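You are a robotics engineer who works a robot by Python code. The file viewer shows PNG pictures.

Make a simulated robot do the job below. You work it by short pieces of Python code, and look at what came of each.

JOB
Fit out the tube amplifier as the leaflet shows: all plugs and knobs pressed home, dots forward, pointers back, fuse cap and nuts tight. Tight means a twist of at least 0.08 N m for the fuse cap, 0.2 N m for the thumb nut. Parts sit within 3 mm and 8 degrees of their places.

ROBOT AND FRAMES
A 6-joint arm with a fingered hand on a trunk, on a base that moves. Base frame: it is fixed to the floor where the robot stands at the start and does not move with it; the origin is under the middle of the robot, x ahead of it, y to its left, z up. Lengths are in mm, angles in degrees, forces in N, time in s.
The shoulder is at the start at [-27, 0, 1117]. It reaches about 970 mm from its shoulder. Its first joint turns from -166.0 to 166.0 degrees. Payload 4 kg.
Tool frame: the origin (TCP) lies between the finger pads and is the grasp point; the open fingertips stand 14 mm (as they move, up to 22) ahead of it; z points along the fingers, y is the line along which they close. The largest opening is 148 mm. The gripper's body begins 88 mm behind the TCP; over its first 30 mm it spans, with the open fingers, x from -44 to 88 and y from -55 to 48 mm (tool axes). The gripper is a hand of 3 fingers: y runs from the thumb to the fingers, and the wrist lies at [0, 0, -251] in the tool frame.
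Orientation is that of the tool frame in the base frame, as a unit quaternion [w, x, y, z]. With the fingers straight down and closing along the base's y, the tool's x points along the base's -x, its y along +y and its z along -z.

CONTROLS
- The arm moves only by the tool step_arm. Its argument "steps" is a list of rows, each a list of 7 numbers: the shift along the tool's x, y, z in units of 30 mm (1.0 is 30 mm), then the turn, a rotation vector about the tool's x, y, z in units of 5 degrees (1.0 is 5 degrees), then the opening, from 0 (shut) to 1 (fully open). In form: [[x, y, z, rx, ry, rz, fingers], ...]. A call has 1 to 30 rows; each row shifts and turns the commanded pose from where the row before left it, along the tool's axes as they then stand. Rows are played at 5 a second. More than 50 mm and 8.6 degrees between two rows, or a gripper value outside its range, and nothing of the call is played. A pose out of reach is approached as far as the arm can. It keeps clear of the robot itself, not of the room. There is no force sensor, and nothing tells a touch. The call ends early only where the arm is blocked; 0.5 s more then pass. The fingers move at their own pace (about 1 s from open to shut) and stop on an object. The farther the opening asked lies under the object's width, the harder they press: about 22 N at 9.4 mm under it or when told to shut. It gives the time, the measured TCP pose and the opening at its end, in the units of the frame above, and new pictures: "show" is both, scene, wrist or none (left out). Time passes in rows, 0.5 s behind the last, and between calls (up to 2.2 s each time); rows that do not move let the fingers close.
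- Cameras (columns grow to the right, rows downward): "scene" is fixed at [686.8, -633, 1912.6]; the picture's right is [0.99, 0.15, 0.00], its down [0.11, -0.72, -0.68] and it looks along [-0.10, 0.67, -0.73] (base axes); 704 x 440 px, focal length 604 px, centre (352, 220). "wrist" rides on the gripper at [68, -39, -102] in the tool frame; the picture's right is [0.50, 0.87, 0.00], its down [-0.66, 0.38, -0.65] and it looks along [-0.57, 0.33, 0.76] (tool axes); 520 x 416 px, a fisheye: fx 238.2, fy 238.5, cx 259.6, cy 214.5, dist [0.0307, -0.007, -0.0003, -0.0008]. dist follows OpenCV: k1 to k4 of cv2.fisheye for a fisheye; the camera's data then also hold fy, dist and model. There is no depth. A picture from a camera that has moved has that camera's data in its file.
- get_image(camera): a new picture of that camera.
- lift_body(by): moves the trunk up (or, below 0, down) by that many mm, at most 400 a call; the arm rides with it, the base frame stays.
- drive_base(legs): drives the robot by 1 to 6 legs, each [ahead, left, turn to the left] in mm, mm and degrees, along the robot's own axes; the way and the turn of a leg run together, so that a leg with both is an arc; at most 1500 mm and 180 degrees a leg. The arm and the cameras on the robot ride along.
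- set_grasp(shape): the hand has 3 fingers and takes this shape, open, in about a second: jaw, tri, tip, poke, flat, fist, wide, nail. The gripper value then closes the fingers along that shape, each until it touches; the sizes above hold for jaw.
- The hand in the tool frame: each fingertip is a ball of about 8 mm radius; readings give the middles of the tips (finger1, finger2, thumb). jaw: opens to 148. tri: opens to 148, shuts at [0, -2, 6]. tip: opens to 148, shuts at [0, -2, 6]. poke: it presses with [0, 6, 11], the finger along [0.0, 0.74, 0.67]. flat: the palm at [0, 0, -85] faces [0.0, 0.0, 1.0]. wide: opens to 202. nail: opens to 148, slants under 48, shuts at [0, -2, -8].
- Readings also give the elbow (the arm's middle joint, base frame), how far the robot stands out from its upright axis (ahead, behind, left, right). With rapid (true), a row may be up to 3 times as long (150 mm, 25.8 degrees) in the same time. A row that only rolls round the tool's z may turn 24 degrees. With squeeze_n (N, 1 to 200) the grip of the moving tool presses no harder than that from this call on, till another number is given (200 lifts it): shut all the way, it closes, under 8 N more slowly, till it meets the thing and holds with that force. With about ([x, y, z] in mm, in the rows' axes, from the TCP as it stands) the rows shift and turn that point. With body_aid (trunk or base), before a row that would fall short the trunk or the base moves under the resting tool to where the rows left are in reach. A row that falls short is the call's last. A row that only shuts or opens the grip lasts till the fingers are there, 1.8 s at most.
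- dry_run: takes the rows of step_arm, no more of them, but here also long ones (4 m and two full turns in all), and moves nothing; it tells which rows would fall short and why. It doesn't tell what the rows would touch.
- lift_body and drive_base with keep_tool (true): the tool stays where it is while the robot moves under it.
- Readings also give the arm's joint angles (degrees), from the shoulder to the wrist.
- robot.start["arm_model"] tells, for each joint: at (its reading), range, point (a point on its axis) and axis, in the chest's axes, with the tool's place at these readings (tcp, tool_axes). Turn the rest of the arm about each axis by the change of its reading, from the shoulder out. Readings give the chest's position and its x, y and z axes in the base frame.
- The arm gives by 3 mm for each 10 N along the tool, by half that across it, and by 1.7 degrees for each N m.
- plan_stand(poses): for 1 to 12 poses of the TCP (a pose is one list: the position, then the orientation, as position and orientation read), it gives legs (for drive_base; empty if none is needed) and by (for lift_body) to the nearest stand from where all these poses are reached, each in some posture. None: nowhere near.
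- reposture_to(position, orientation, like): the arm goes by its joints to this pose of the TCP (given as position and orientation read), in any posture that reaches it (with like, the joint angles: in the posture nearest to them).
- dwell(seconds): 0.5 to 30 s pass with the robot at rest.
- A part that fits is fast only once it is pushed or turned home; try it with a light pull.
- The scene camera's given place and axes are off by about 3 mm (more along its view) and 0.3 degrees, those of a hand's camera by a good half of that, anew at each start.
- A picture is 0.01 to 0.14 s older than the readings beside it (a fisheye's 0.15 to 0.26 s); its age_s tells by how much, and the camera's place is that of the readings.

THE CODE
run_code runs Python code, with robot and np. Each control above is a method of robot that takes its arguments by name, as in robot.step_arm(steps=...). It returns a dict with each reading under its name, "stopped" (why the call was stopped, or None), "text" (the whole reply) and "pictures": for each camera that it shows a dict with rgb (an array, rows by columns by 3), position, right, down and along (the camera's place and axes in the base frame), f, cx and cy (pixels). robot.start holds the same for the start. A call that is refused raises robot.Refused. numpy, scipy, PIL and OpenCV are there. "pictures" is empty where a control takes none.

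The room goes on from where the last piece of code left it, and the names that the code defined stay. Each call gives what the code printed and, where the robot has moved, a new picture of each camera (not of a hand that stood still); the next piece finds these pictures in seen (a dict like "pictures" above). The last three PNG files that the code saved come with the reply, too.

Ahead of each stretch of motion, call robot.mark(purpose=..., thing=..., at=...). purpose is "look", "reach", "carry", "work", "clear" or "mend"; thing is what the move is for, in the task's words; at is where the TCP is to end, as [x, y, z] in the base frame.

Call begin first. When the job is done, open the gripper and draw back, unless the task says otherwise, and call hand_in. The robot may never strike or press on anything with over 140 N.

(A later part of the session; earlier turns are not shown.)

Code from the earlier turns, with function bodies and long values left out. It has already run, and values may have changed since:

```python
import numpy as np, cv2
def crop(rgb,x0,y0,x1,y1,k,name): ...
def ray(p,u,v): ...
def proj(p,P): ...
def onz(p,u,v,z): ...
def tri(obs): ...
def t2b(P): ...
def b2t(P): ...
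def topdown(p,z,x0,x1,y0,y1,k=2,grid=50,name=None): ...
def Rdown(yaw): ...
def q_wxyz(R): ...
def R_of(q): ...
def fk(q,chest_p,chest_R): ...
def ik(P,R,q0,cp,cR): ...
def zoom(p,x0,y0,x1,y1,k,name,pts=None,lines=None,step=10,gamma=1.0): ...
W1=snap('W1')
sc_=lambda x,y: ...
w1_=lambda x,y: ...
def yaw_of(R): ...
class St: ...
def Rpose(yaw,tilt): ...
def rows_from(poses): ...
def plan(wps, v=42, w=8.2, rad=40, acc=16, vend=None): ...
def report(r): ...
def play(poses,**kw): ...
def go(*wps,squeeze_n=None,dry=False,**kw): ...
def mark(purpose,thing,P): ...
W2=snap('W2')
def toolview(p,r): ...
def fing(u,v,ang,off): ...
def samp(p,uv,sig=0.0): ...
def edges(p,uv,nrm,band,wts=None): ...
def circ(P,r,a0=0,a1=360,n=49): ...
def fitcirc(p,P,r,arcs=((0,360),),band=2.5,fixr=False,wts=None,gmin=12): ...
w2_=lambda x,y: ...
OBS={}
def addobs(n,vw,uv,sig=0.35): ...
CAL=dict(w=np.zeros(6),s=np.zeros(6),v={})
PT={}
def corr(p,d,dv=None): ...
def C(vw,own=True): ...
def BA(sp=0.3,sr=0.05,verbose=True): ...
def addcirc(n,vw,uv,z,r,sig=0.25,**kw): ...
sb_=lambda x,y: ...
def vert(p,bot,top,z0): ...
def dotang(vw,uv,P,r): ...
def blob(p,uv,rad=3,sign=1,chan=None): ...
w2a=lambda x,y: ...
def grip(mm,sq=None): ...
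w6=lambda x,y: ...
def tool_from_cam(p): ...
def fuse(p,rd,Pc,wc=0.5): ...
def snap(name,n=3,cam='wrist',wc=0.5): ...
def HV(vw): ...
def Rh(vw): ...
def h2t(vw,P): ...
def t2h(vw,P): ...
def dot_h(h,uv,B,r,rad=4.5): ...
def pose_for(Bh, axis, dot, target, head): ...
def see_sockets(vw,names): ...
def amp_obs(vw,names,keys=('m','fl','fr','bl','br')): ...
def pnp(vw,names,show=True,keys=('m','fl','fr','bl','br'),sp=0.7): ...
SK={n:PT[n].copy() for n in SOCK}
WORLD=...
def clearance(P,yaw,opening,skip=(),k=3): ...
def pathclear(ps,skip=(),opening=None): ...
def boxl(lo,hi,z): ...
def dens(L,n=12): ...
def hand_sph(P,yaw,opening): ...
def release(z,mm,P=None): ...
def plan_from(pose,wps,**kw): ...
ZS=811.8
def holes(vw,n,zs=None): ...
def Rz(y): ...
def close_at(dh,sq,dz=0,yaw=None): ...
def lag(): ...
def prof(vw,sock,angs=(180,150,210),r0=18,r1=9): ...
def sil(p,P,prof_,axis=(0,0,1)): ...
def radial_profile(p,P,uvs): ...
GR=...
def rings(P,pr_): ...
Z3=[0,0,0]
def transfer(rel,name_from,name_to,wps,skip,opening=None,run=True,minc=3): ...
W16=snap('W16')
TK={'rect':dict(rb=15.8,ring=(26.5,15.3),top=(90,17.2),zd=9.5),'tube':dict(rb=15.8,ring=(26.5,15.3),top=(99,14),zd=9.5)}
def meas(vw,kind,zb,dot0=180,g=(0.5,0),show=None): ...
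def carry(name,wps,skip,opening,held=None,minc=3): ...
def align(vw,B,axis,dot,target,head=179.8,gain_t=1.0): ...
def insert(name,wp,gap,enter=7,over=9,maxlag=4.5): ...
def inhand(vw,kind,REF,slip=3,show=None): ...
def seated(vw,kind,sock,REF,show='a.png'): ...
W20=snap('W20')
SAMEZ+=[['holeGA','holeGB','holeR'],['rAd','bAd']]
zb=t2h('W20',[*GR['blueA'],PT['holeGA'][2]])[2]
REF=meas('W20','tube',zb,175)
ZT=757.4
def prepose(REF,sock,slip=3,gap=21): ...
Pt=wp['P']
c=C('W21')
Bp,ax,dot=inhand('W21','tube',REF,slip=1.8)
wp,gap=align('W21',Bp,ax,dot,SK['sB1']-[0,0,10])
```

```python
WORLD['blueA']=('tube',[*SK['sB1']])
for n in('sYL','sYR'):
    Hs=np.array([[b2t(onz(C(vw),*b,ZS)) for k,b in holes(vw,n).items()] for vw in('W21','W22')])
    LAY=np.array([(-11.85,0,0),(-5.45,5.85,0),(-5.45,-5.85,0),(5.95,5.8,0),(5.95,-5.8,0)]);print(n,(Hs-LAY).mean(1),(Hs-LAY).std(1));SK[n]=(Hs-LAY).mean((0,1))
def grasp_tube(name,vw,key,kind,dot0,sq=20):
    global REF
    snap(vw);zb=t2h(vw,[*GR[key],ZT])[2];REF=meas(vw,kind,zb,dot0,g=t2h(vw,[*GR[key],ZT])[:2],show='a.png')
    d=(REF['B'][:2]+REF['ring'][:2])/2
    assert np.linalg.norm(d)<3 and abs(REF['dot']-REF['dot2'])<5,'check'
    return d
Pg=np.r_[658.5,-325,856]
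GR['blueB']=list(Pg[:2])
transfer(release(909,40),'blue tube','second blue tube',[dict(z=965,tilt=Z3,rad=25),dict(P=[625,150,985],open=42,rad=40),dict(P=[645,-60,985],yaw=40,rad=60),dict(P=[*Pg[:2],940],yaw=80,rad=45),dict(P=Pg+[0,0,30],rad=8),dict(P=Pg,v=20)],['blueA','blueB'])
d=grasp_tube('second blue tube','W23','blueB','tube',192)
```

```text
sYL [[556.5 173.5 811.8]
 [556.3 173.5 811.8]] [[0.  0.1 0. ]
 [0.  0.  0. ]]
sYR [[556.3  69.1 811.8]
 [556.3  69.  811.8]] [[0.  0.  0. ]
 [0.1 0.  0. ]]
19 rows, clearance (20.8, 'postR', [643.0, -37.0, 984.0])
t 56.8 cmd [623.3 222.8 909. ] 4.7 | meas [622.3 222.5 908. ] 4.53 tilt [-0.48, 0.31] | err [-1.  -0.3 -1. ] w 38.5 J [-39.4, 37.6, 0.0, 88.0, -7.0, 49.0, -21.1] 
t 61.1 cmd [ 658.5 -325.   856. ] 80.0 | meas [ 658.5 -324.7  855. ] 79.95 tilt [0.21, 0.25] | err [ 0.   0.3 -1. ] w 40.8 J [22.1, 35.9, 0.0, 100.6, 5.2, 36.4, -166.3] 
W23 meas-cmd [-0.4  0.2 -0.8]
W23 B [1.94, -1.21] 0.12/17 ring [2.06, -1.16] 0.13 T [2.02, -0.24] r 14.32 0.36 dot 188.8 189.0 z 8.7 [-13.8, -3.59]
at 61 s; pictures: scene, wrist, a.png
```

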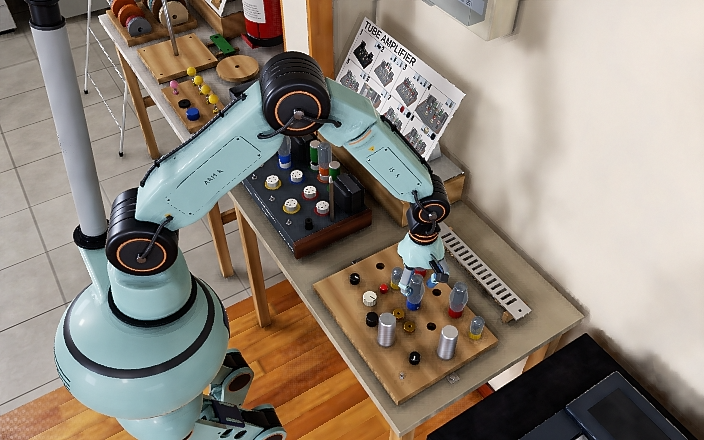

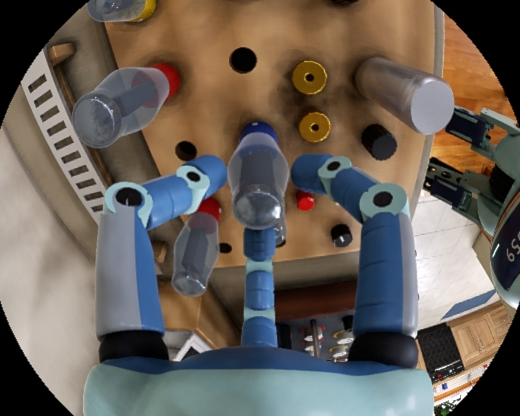

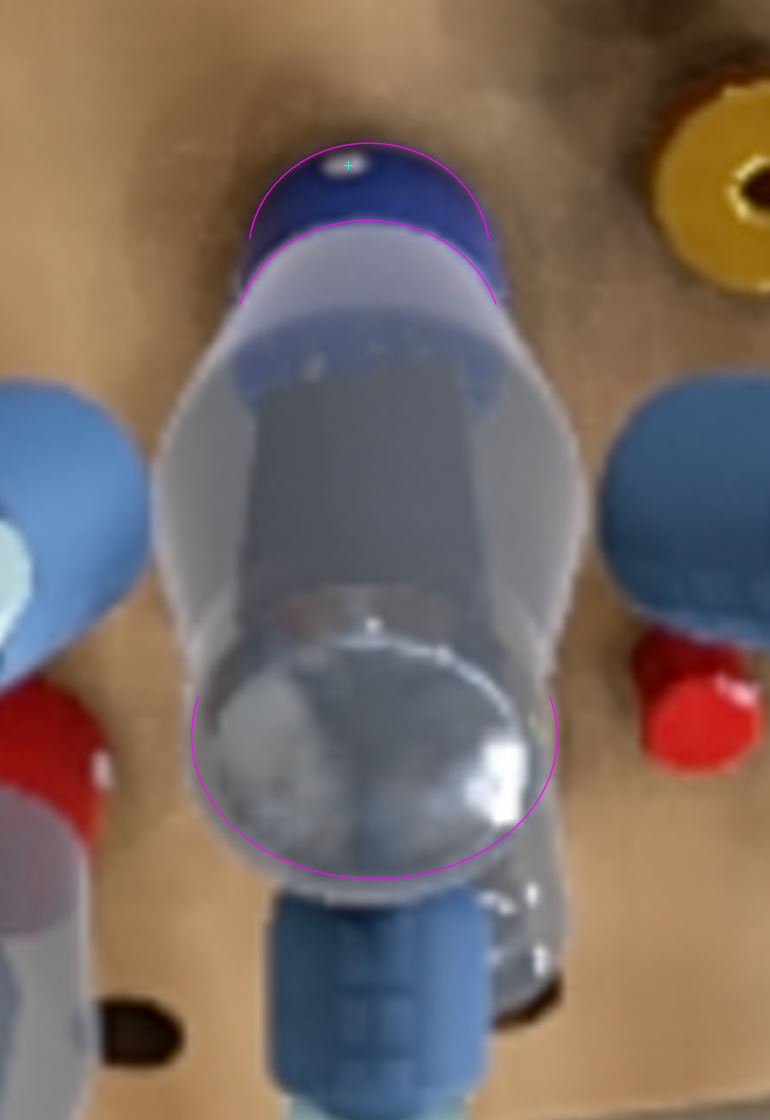

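```python
def fixT(REF): REF['T']=np.r_[(REF['B'][:2]+REF['ring'][:2])/2+[1.6,0],REF['T'][2]]
fixT(REF);close_at(d,20)
wp=prepose(REF,'sB2',slip=1.5);Pt=wp['P']
carry('second blue tube',[dict(z=878,v=14,rad=6),dict(P=[660,-315,1010],rad=60),dict(P=[680,-30,1010],yaw=20,rad=70),dict(P=[Pt[0],Pt[1]-30,975],yaw=wp['yaw'],rad=30),dict(P=Pt+[0,0,25],rad=12),dict(P=Pt,v=22)],['blueB'],29,(21,112))
del WORLD['blueB']
W24=snap('W24');pnp('W24',['sYL','sYR','sR1','sR2']);Bp,ax,dot=inhand('W24','tube',REF,slip=1.5,show='a.png');wp,gap=align('W24',Bp,ax,dot,SK['sB2']-[0,0,10])
```

```text
t 62.5 cmd [ 660.  -323.2  856. ] 80.0 | meas [ 659.9 -322.6  854.2] 79.95 tilt [0.21, 0.25] | err [-0.1  0.6 -1.8] w 27.2 J [21.8, 36.0, 0.0, 100.5, 5.1, 36.3, -166.0] 
tips [[17.7, 10.4, 6.4], [-17.7, 9.2, 4.8], [0.4, -21.2, 5.9]]
19 rows, clearance (26.4, 'blueA', [621.0, 157.0, 930.0])
held clearance (np.float64(8.1), 'greenB')
t 66.7 cmd [620.6 157.2 929.5] -9.1 | meas [619.6 158.5 929.1] -9.27 tilt [0.24, 0.1] | err [-1.1  1.3 -0.4] w 27.6 J [-34.0, 29.9, 0.0, 98.0, -6.0, 45.7, -13.2] 
W24 meas-cmd [-1.5  0.6 -0.2]
pnp W24 [-0.9  0.  -0.5] [-0.06, 0.01, 0.19] med px 0.06 hand [619.  157.7 928.8] -cmd [-1.7  0.5 -0.7]
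W24 B [0.25, 0.1] 0.12/17 ring [0.55, -0.16] 0.15 T [0.82, -0.43] r 14.82 0.27 dot 190.7 189.7 z 8.4 [-15.5, -2.78]
B [0.64, -0.03, -96.69] lean deg [-1.  -0.2] dot 190.0
align: shift [ 2.8 -0.3] gap 20.3 turn -1.1 tilt [-0.2  0.8]
at 67 s; pictures: scene, wrist, a.png
```

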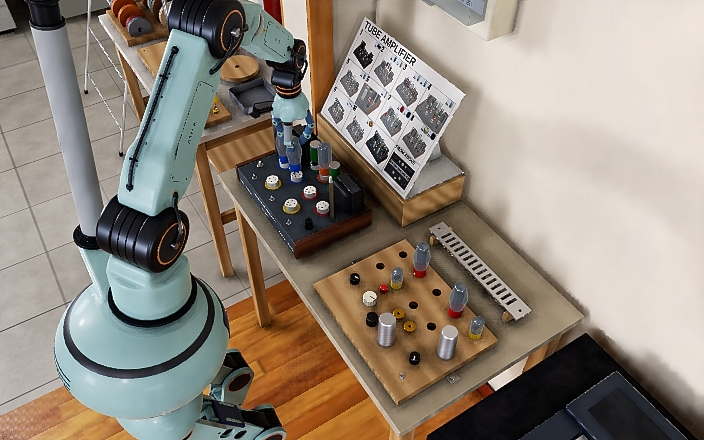

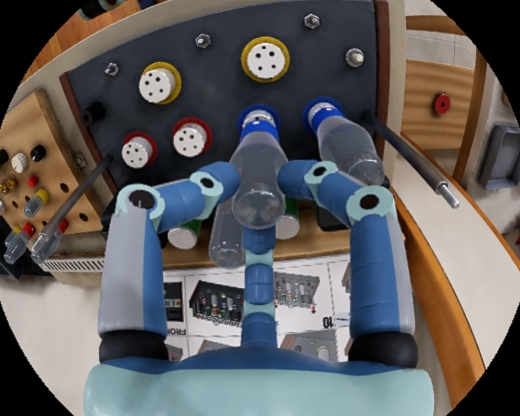

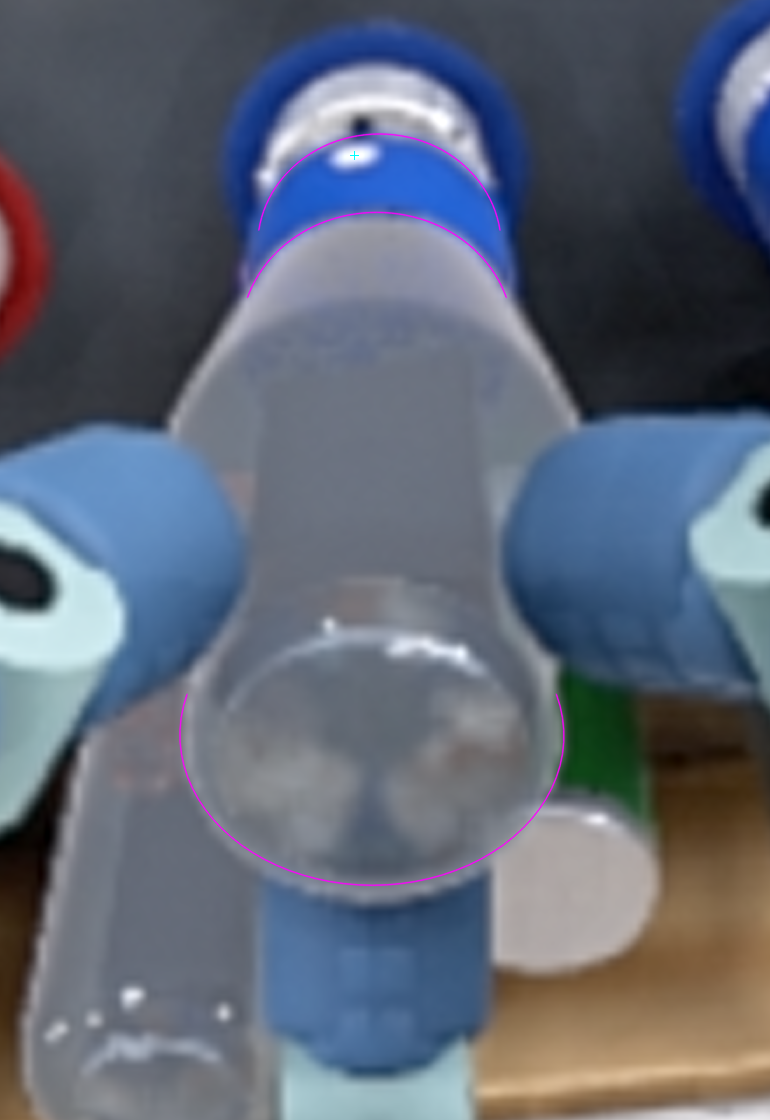

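```python
_meas=meas
def topx(vw,z,r,y,x0=1.5):
    h=HV(vw);xs=np.arange(x0-5,x0+5,0.1);out=[]
    for a in np.radians([-16,-8,0,8,16]):
        P=np.stack([xs+r*np.cos(a),0*xs+y+r*np.sin(a),0*xs+z],1);S=samp(h,proj(h,t2b(P)));I=-S[:,0]
        g=I[8:]-I[:-8];j=g.argmax();w=np.maximum(g-0.7*g[j],0)*(np.abs(np.arange(len(g))-j)<8);out.append((w@xs[4:-4])/w.sum())
    return float(np.median(out))
def meas(vw,kind,zb,dot0=180,g=(0.5,0),show=None):
    M=_meas(vw,kind,zb,dot0,g,None);K=TK[kind]
    x=topx(vw,M['T'][2],K['top'][1]+0.7,M['T'][1],g[0]+1.5);M['T'][0]=x;print('   top x %.2f'%x)
    if show: zoom(HV(vw),205,100,315,260,7,show,gamma=0.75,lines=[circ(M['B'],K['rb'],100,260),circ(M['ring'],K['ring'][1],110,250),circ(M['T'],K['top'][1]+0.7,-110,110)],pts=[M['D']])
    return M
R20=meas('W20','tube',-98.6,175);meas('W21','tube',-97.1,175);REF=meas('W23','tube',REF['zb'],189,g=(2,-1.2));REF['T'][1]=REF['ring'][1]
Bp,ax,dot=inhand('W24','tube',REF,slip=1.5);wp,gap=align('W24',Bp,ax,dot,SK['sB2']-[0,0,10])
assert np.degrees(np.linalg.norm(ax[:2])/ax[2])<1.5
insert('second blue tube',wp,gap,over=11)
W25=snap('W25',wc=0);pnp('W25',['sYL','sYR','sR1','sR2']);prof('W25','sB2');seated('W25','tube','sB2',REF)
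```

```text
W20 B [1.24, -0.67] 0.13/17 ring [1.37, -0.75] 0.14 T [3.02, -0.68] r 14.71 0.15 dot 174.7 174.4 z 8.7 [-14.62, 0.78]
   top x 3.12
W21 B [-0.07, 0.71] 0.23/17 ring [-0.12, 0.24] 0.06 T [0.41, -0.1] r 14.45 0.25 dot 175.8 174.1 z 8.0 [-16.2, 1.83]
   top x 0.50
W23 B [1.92, -1.21] 0.09/17 ring [2.06, -1.16] 0.13 T [4.19, -1.54] r 13.25 0.22 dot 188.8 189.0 z 8.8 [-13.8, -3.59]
   top x 4.75
W24 B [0.25, 0.1] 0.12/17 ring [0.55, -0.16] 0.15 T [0.82, -0.43] r 14.82 0.27 dot 190.7 189.7 z 8.4 [-15.5, -2.78]
   top x 2.80
B [0.44, -0.03, -96.69] lean deg [-0.3 -0.2] dot 190.0
align: shift [ 1.9 -0.1] gap 20.3 turn -1.1 tilt [-0.3  0.2]
t 67.8 cmd [622.5 157.1 916.2] -10.2 | meas [621.7 157.8 917.1] -10.18 tilt [-0.25, 0.06] | err [-0.8  0.7  0.9] w 27.6 J [-33.8, 31.4, 0.0, 97.7, -6.6, 44.6, -11.9] 
lag [-1.3  0.4  0.2]
t 68.8 cmd [622.5 157.1 898.2] -10.2 | meas [621.5 156.5 906.7] -10.07 tilt [-0.07, -0.09] | err [-1.  -0.6  8.5] w 28.3 J [-33.8, 32.4, 0.0, 97.8, -6.8, 43.3, -11.7] 
W25 meas-cmd [-1.1 -0.4  8.4]
pnp W25 [-1.   0.6  0.1] [-0.03, 0.0, 0.13] med px 0.05 hand [620.5 157.4 906.7] -cmd [-2.   0.3  8.5]
W25 180 [176 172 179 207 222 191 143 121 141 189 223 222 189 139  96  74  72  77]
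W25 150 [163 165 172 188 198 182 146 104  75  66  70  74  77  79  80  81  83  83]
W25 210 [137 152 162 175 182 166 128  88  66  62  65  68  70  71  72  74  75  75]
W25 B [0.39, 0.08] 0.16/17 ring [0.24, -0.26] 0.11 T [2.07, -0.5] r 14.45 0.15 dot 191.5 190.2 z 1.8 [-17.51, -2.93]
   top x 1.92
socket in hand [ -0.   -0.1 -94.9] slip 3.3 ring off [0.08, -0.21] top off [-1.11, -0.37] => gap ~0.2
at 69 s; pictures: scene, wrist, a.png
```

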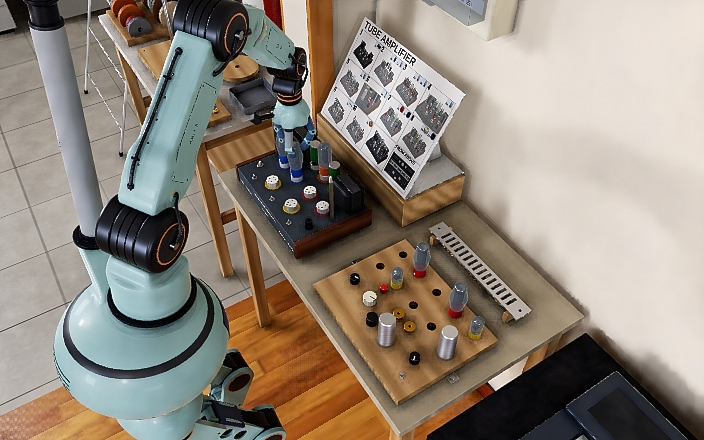

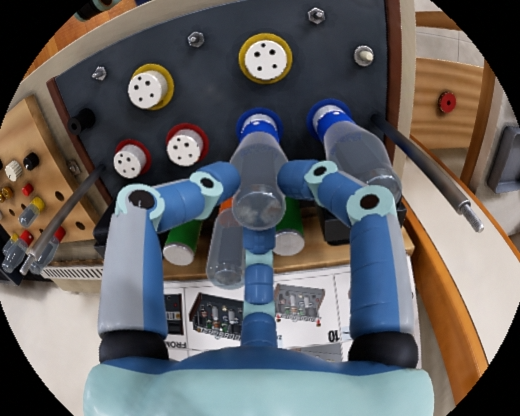

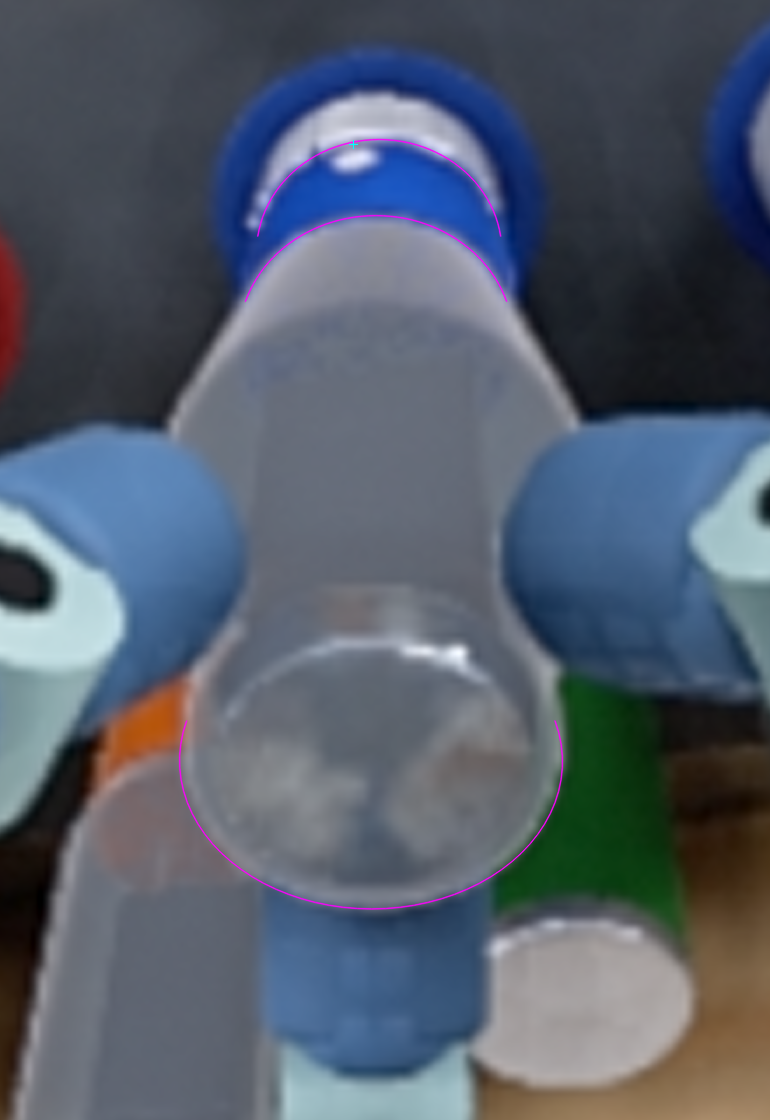

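```python
WORLD['blueB']=('tube',[*SK['sB2']]);BIAS=np.array([1.6,-0.5,0.3])
GR['redA']=[726.6,-256.4];Pg=np.r_[727.2,-256.5,856.5]
transfer(release(908,40),'second blue tube','red tube',[dict(z=962,tilt=Z3,rad=25),dict(P=[640,100,978],open=42,rad=40),dict(P=[690,-60,972],yaw=-3,rad=60),dict(P=[*Pg[:2],935],yaw=0,rad=40),dict(P=Pg+[0,0,30],rad=8),dict(P=Pg,v=20)],['blueB','redA'])
d=grasp_tube('red tube','W26','redA','tube',180);REF['T'][1]=REF['ring'][1]
close_at(d,20)
wp=prepose(REF,'sR1',slip=1.8);Pt=wp['P']+BIAS
carry('red tube',[dict(z=878,v=14,rad=6),dict(P=[724,-248,1005],rad=60),dict(P=[680,-20,1010],rad=60),dict(P=[Pt[0]+3,Pt[1]-12,990],yaw=wp['yaw'],rad=30),dict(P=Pt+[0,0,25],rad=12),dict(P=Pt,v=22)],['redA'],29,(21,112))
del WORLD['redA']
W27=snap('W27');pnp('W27',['sYL','sYR','sR2']);Bp,ax,dot=inhand('W27','tube',REF,slip=1.8,show='b.png');wp,gap=align('W27',Bp,ax,dot,SK['sR1']-[0,0,10])
```

```text
16 rows, clearance (27.1, 'postR', [668.0, 11.0, 975.0])
t 69.7 cmd [622.5 157.1 908. ] -10.2 | meas [622.1 156.1 905.8] -10.07 tilt [-0.26, 0.22] | err [-0.4 -1.  -2.2] w 37.0 J [-33.8, 32.3, 0.0, 97.8, -6.8, 43.6, -11.8] 
t 73.3 cmd [ 727.2 -256.5  856.5] 0.0 | meas [ 727.2 -257.2  856.1] 0.15 tilt [0.0, 0.0] | err [ 0.  -0.7 -0.4] w 42.7 J [12.9, 40.3, 0.0, 89.8, 2.7, 42.0, -75.2] 
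W26 meas-cmd [-0.2 -0.8 -0.6]
W26 B [-0.92, 0.52] 0.06/17 ring [-1.11, 0.49] 0.09 T [0.05, 0.67] r 13.95 0.23 dot 178.6 178.5 z 9.2 [-16.67, 0.9]
   top x -0.77
t 74.6 cmd [ 726.2 -256.   856.5] 0.0 | meas [ 725.4 -256.7  854. ] 0.15 tilt [0.0, 0.0] | err [-0.7 -0.7 -2.5] w 28.2 J [12.9, 40.2, 0.0, 90.1, 2.7, 41.8, -75.1] 
tips [[16.7, 9.9, 4.3], [-18.4, 9.2, 5.2], [0.4, -21.3, 4.8]]
16 rows, clearance (34.5, 'blueB', [622.0, 84.0, 930.0])
held clearance (np.float64(15.4), 'trR')
t 78.3 cmd [622.1  84.4 930.2] 1.2 | meas [620.5  84.8 929.4] 1.53 tilt [-0.12, 0.22] | err [-1.6  0.4 -0.8] w 28.7 J [-26.7, 25.5, 0.0, 105.5, -5.4, 42.2, -31.3] 
W27 meas-cmd [-1.7 -0.7 -1.3]
pnp W27 [-0.7 -0.2 -1.7] [-0.06, 0.01, 0.12] med px 0.07 hand [620.4  84.  927.7] -cmd [-1.7 -0.4 -2.5]
W27 B [1.08, 0.09] 0.07/18 ring [0.66, -0.38] 0.11 T [0.86, -0.93] r 14.40 0.23 dot 180.0 178.3 z 7.4 [-15.3, 0.09]
   top x 0.72
B [1.01, -0.06, -97.02] lean deg [-0.2 -0.4] dot 179.2
align: shift [-0.6  1.7] gap 18.8 turn -1.0 tilt [-0.3 -0.1]
at 78 s; pictures: scene, wrist, a.png, b.png
```

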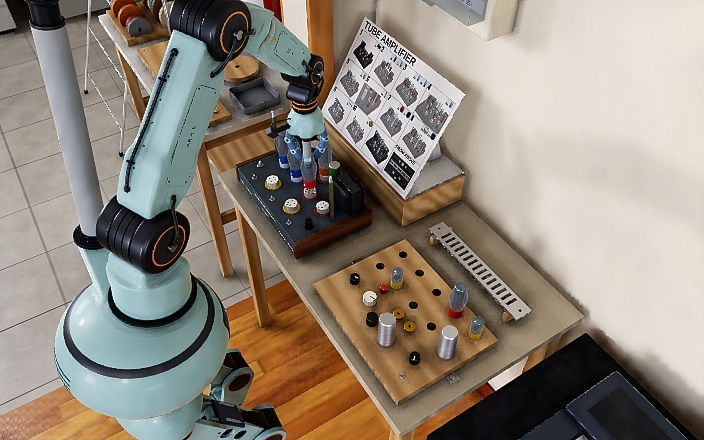

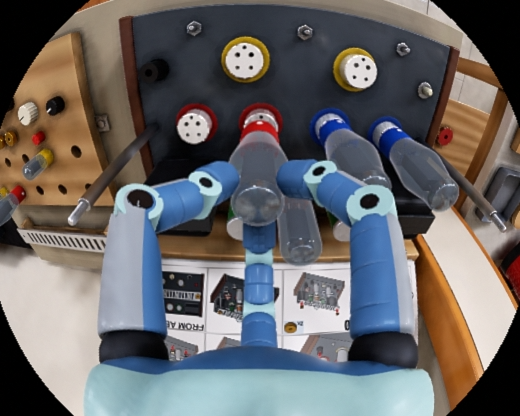

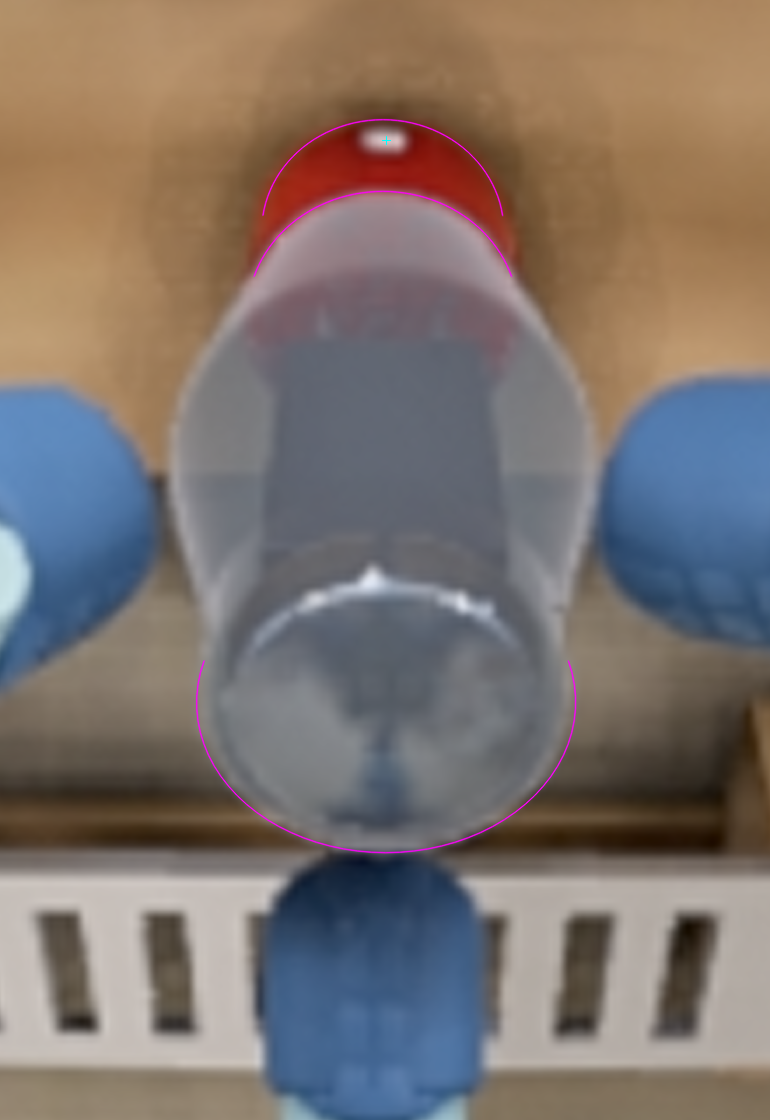

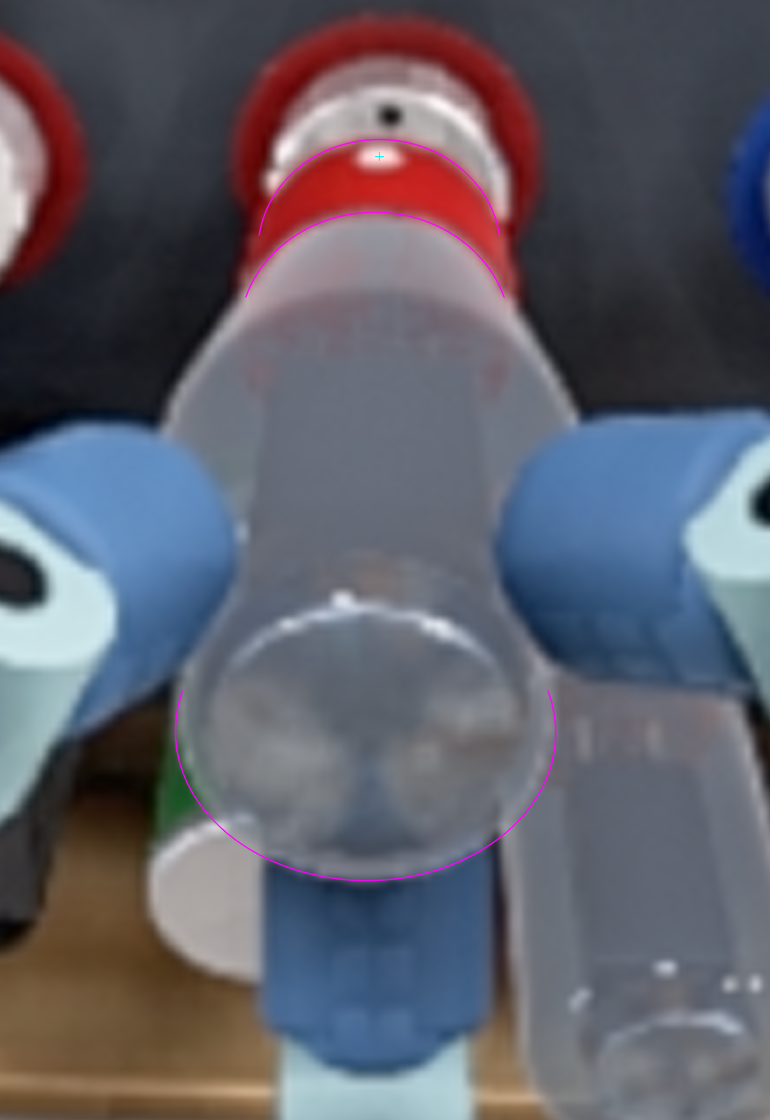

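```python
insert('red tube',wp,gap,over=11)
W28=snap('W28',wc=0);pnp('W28',['sYL','sYR','sR2']);prof('W28','sR1');seated('W28','tube','sR1',REF)
```

```text
t 79.2 cmd [621.6  86.1 918.3] 0.2 | meas [620.4  87.3 917. ] 0.61 tilt [-0.39, -0.15] | err [-1.2  1.2 -1.3] w 28.7 J [-27.0, 26.6, 0.0, 105.9, -6.2, 40.5, -29.2] 
lag [-1.5  0.6 -0.9]
t 80.4 cmd [621.6  86.1 900.3] 0.2 | meas [621.4  86.2 908.3] 0.38 tilt [-0.17, -0.44] | err [-0.2  0.1  8. ] w 31.1 J [-26.9, 27.7, 0.0, 105.9, -6.3, 39.1, -29.1] 
W28 meas-cmd [-0.8 -0.7  8.8]
pnp W28 [ 0.2  0.5 -1.9] [0.02, 0.01, 0.18] med px 0.06 hand [621.   86.1 907.2] -cmd [-0.6  0.   6.9]
W28 180 [135 144 154 155 144 122  98  95 126 169 196 193 160 118  83  61  52  53]
W28 150 [164 162 169 185 192 173 135  95  67  56  55  58  60  60  61  61  61  62]
W28 210 [124 128 133 137 129 104  76  54  42  40  43  46  49  51  52  53  54  56]
W28 B [-0.7, -0.96] 0.14/18 ring [-1.07, -1.11] 0.07 T [0.78, -1.2] r 14.42 0.19 dot 178.2 177.7 z 7.3 [-17.09, -0.47]
   top x 0.73
socket in hand [ -1.2  -0.9 -95.4] slip 3.5 ring off [0.08, -0.1] top off [1.04, 0.04] => gap ~0.2
at 80 s; pictures: scene, wrist, a.png
```

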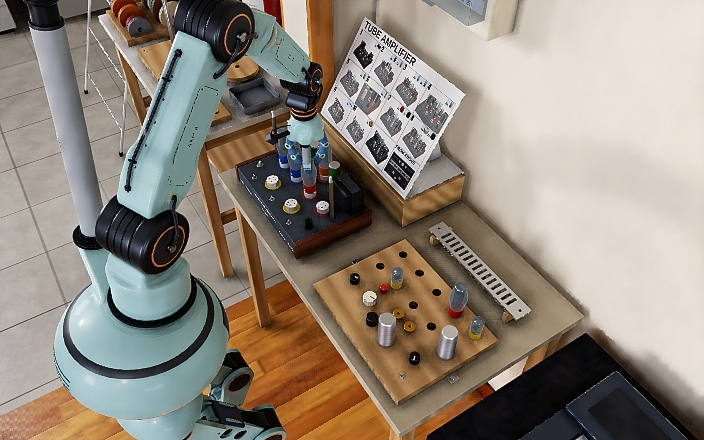

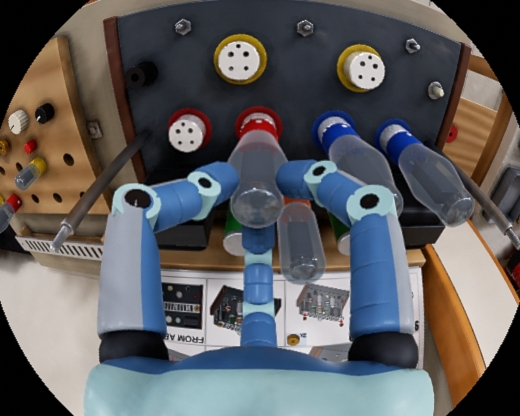

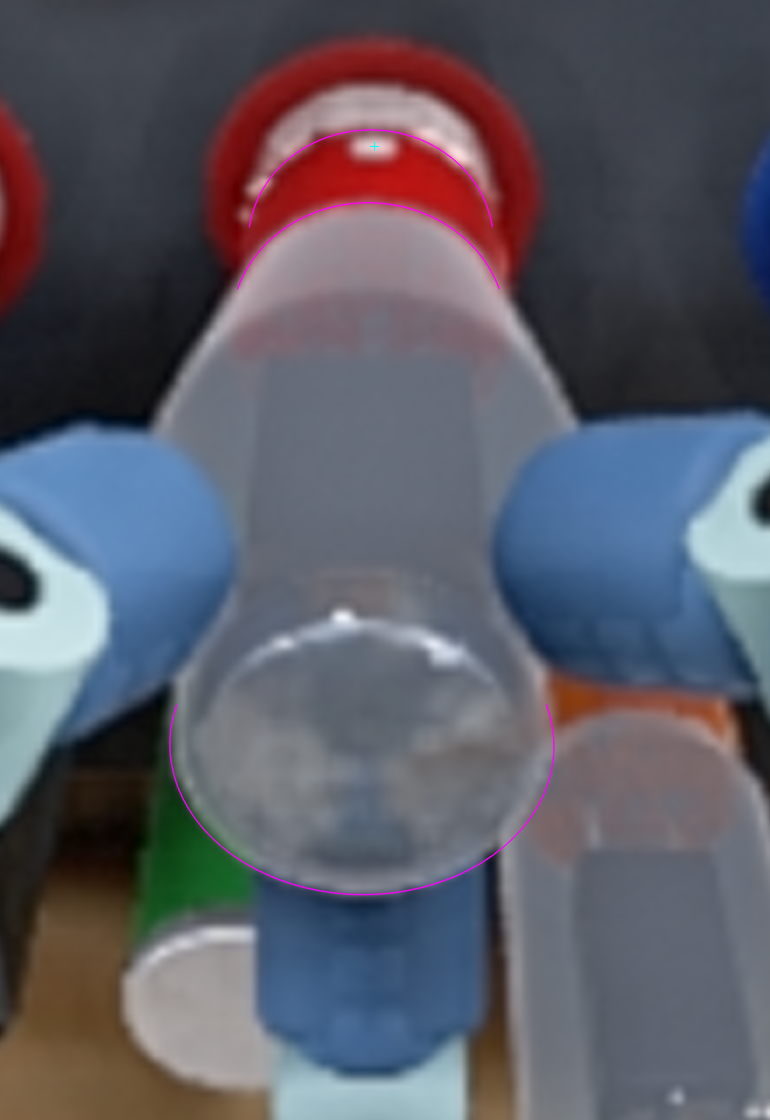

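```python
WORLD['redA']=('tube',[*SK['sR1']])
for y in(-10,-5,0,5): print(y,clearance([*SK['sR2'][:2],907],y,40))
GR['redB']=[726.3,-393];Pg=np.r_[726.6,-393,856.5]
transfer(release(908,40),'red tube','second red tube',[dict(z=965,tilt=Z3,rad=25),dict(P=[645,30,978],open=42,rad=30),dict(P=[680,-130,972],yaw=-40,rad=60),dict(P=[*Pg[:2],935],yaw=-97,rad=40),dict(P=Pg+[0,0,30],rad=8),dict(P=Pg,v=20)],['redA','redB'])
d=grasp_tube('second red tube','W29','redB','tube',181);REF['T'][1]=REF['ring'][1]
close_at(d,20)
wp=prepose(REF,'sR2',slip=2);Pt=wp['P']+BIAS
carry('second red tube',[dict(z=878,v=14,rad=6),dict(P=[724,-380,1000],rad=60),dict(P=[690,-60,1005],yaw=-15,rad=60),dict(P=[672,5,1005],yaw=-5,rad=30),dict(P=[Pt[0]+3,Pt[1],995],yaw=wp['yaw'],rad=25),dict(P=Pt+[0,0,25],rad=12),dict(P=Pt,v=22)],['redB'],29,(21,112))
del WORLD['redB']
W30=snap('W30');pnp('W30',['sYL','sYR']);Bp,ax,dot=inhand('W30','tube',REF,slip=2,show='b.png');wp,gap=align('W30',Bp,ax,dot,SK['sR2']-[0,0,10])
c=C('W30');print('mark',b2t(onz(c,*blob(c,proj(c,t2b(SK['sR2']+[-11.85,0,0])),2.2,-1),ZS))-SK['sR2'])
```

```text
-10 [(9.4, 'redA'), (15.0, 'postR'), (31.4, 'trR')]
-5 [(11.4, 'postR'), (12.0, 'redA'), (31.3, 'trR')]
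0 [(7.8, 'postR'), (14.9, 'redA'), (31.3, 'trR')]
5 [(4.2, 'postR'), (18.0, 'redA'), (31.3, 'trR')]
19 rows, clearance (15.3, 'postR', [652.0, -2.0, 977.0])
t 81.3 cmd [621.6  86.1 908. ] 0.2 | meas [620.6  86.1 907. ] 0.49 tilt [-0.29, -0.21] | err [-1. -0. -1.] w 38.6 J [-26.9, 27.6, 0.0, 106.1, -6.4, 39.2, -29.1] 
t 85.5 cmd [ 726.6 -393.   856.5] -97.0 | meas [ 726.2 -392.4  856.3] -96.73 tilt [0.02, -0.23] | err [-0.4  0.6 -0.2] w 42.9 J [25.6, 46.4, 0.0, 78.2, 4.8, 48.1, 7.9] 
W29 meas-cmd [-1.1 -0.2 -0.4]
W29 B [-1.83, -1.33] 0.08/17 ring [-2.03, -1.33] 0.13 T [-0.63, -0.2] r 12.56 0.35 dot 191.0 191.0 z 8.3 [-17.57, -4.31]
   top x -1.56
t 86.8 cmd [ 725.5 -390.9  856.5] -97.0 | meas [ 725.7 -390.6  855.4] -96.73 tilt [0.02, -0.23] | err [ 0.1  0.3 -1.1] w 28.8 J [25.5, 46.1, 0.0, 78.7, 4.8, 47.8, 8.0] 
tips [[18.4, 8.3, 4.8], [-17.7, 11.0, 5.2], [-0.6, -20.0, 5.0]]
20 rows, clearance (13.4, 'postR', [622.0, 18.0, 930.0])
held clearance (np.float64(10.4), 'trR')
t 91.2 cmd [621.9  18.2 930. ] -11.2 | meas [621.6  18.3 929.2] -10.87 tilt [0.24, 0.1] | err [-0.4  0.1 -0.8] w 28.7 J [-19.2, 22.1, 0.0, 111.0, -3.9, 39.4, -27.3] 
W30 meas-cmd [-0.9 -0.4 -0.7]
pnp W30 [-1.1  0.2 -0.3] [-0.04, 0.04, 0.07] med px 0.07 hand [620.3  18.3 929.3] -cmd [-1.6  0.1 -0.7]
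W30 B [1.08, -1.18] 0.11/17 ring [1.03, -0.9] 0.09 T [1.9, 0.09] r 14.42 0.20 dot 187.5 188.5 z 8.4 [-14.82, -3.2]
   top x 1.75
B [1.11, -1.23, -96.88] lean deg [0.2 0.8] dot 187.7
align: shift [-1.5  0.6] gap 20.6 turn 2.8 tilt [ 0.5 -0.5]
mark [-12.    0.3  -0. ]
at 91 s; pictures: scene, wrist, a.png, b.png
```

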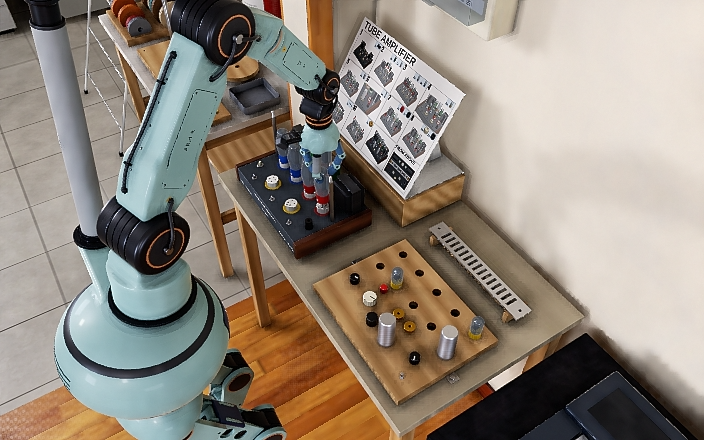

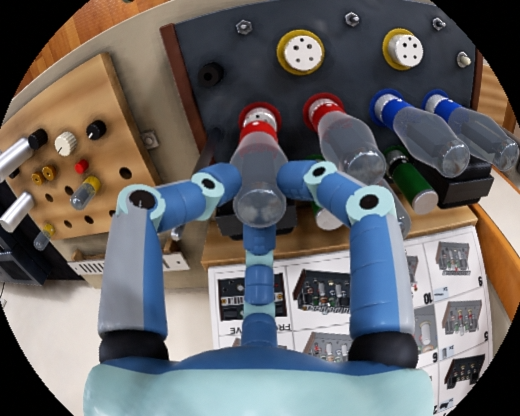

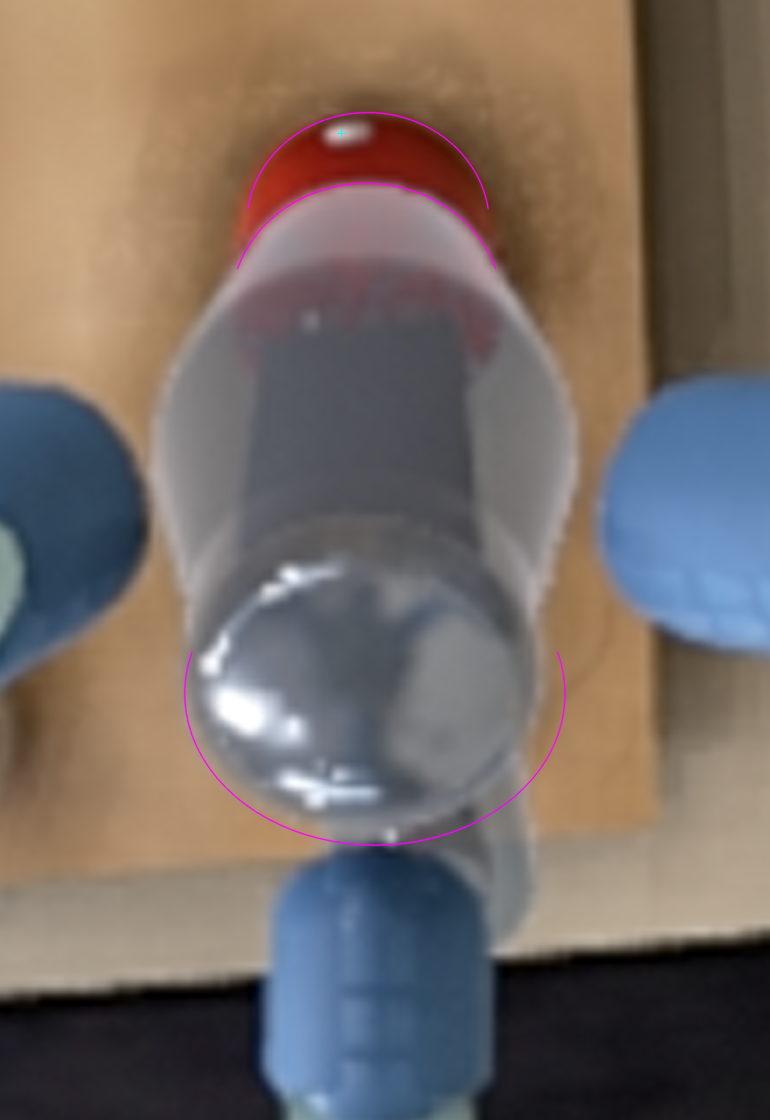

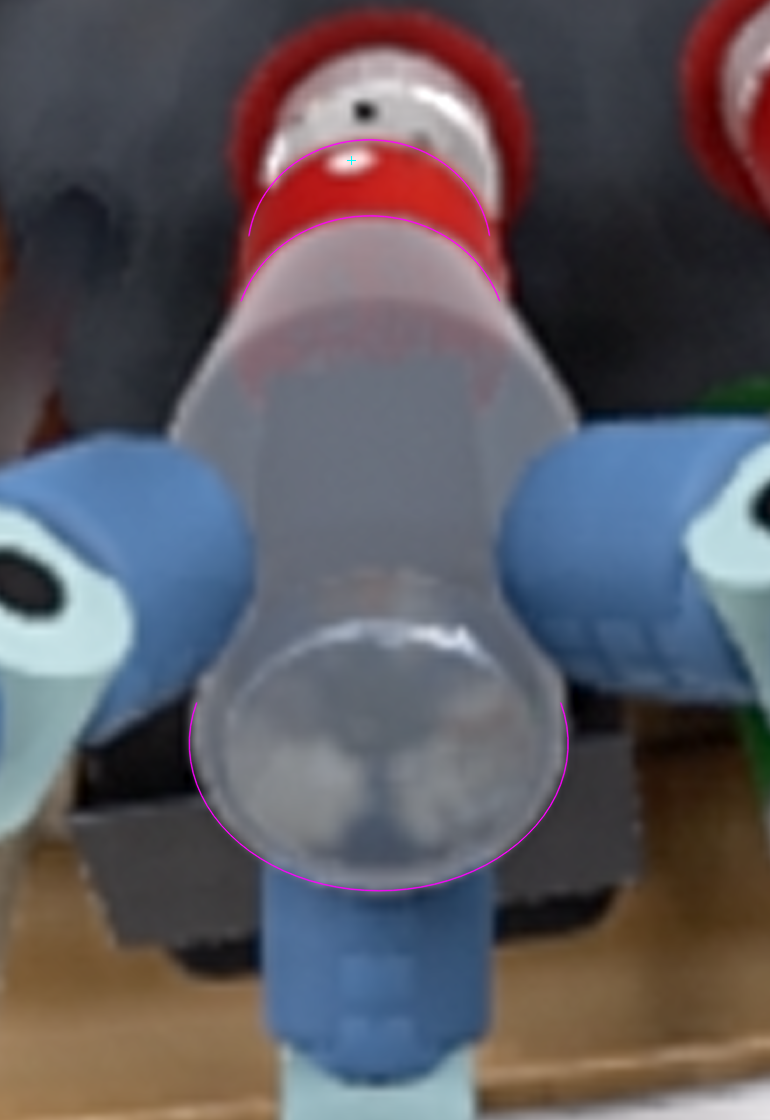

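```python
wp,gap=align('W30',Bp,ax,189.0,SK['sR2']-[0,-0.15,10]);insert('second red tube',wp,gap,over=12)
W31=snap('W31',wc=0);pnp('W31',['sYL','sYR']);prof('W31','sR2');seated('W31','tube','sR2',REF)
zoom(C('W20'),130,25,210,100,12,'b.png',gamma=0.75,lines=rings([*GR['yelA'],ZT],[(0,13),(16,13),(50,13),(62,4)]))
zoom(C('W16'),60,120,140,195,12,'c.png',gamma=0.75,lines=rings([*GR['yelB'],ZT],[(0,13),(16,13),(50,13),(62,4)]))
```

```text
align: shift [-1.5  0.7] gap 20.6 turn 1.6 tilt [ 0.5 -0.5]
t 92.4 cmd [620.5  19.  916.5] -9.7 | meas [620.1  17.5 915.4] -9.61 tilt [0.35, -0.3] | err [-0.4 -1.5 -1.1] w 28.7 J [-19.2, 23.3, 0.0, 111.9, -4.1, 36.9, -28.4] 
lag [-0.6 -1.2 -0.9]
t 93.5 cmd [620.5  19.  897.5] -9.7 | meas [619.8  19.7 908.6] -9.61 tilt [0.55, -0.77] | err [-0.7  0.8 11.1] w 30.3 J [-19.1, 24.2, 0.0, 112.1, -4.1, 35.4, -28.3] 
W31 meas-cmd [-1.2 -0.2 10.8]
pnp W31 [-0.2 -0.2 -1.3] [-0.03, -0.01, 0.12] med px 0.08 hand [619.1  18.7 907. ] -cmd [-1.4 -0.3  9.5]
W31 180 [136 136 148 171 170 137 107 106 137 178 197 183 144  99  68  53  50  51]
W31 150 [160 165 175 190 190 164 125  88  63  53  52  55  56  57  57  57  58  58]
W31 210 [ 94 105 117 136 151 142 105  66  42  35  38  41  42  43  44  44  46  47]
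W31 B [0.57, -0.51] 0.20/17 ring [0.28, -0.31] 0.11 T [1.77, 0.33] r 14.40 0.20 dot 187.3 188.0 z 3.8 [-16.87, -2.42]
   top x 1.65
socket in hand [  0.2  -0.7 -95.2] slip 3.7 ring off [0.02, 0.14] top off [0.13, 0.04] => gap ~0.0
at 93 s; pictures: scene, wrist, a.png, b.png, c.png
```

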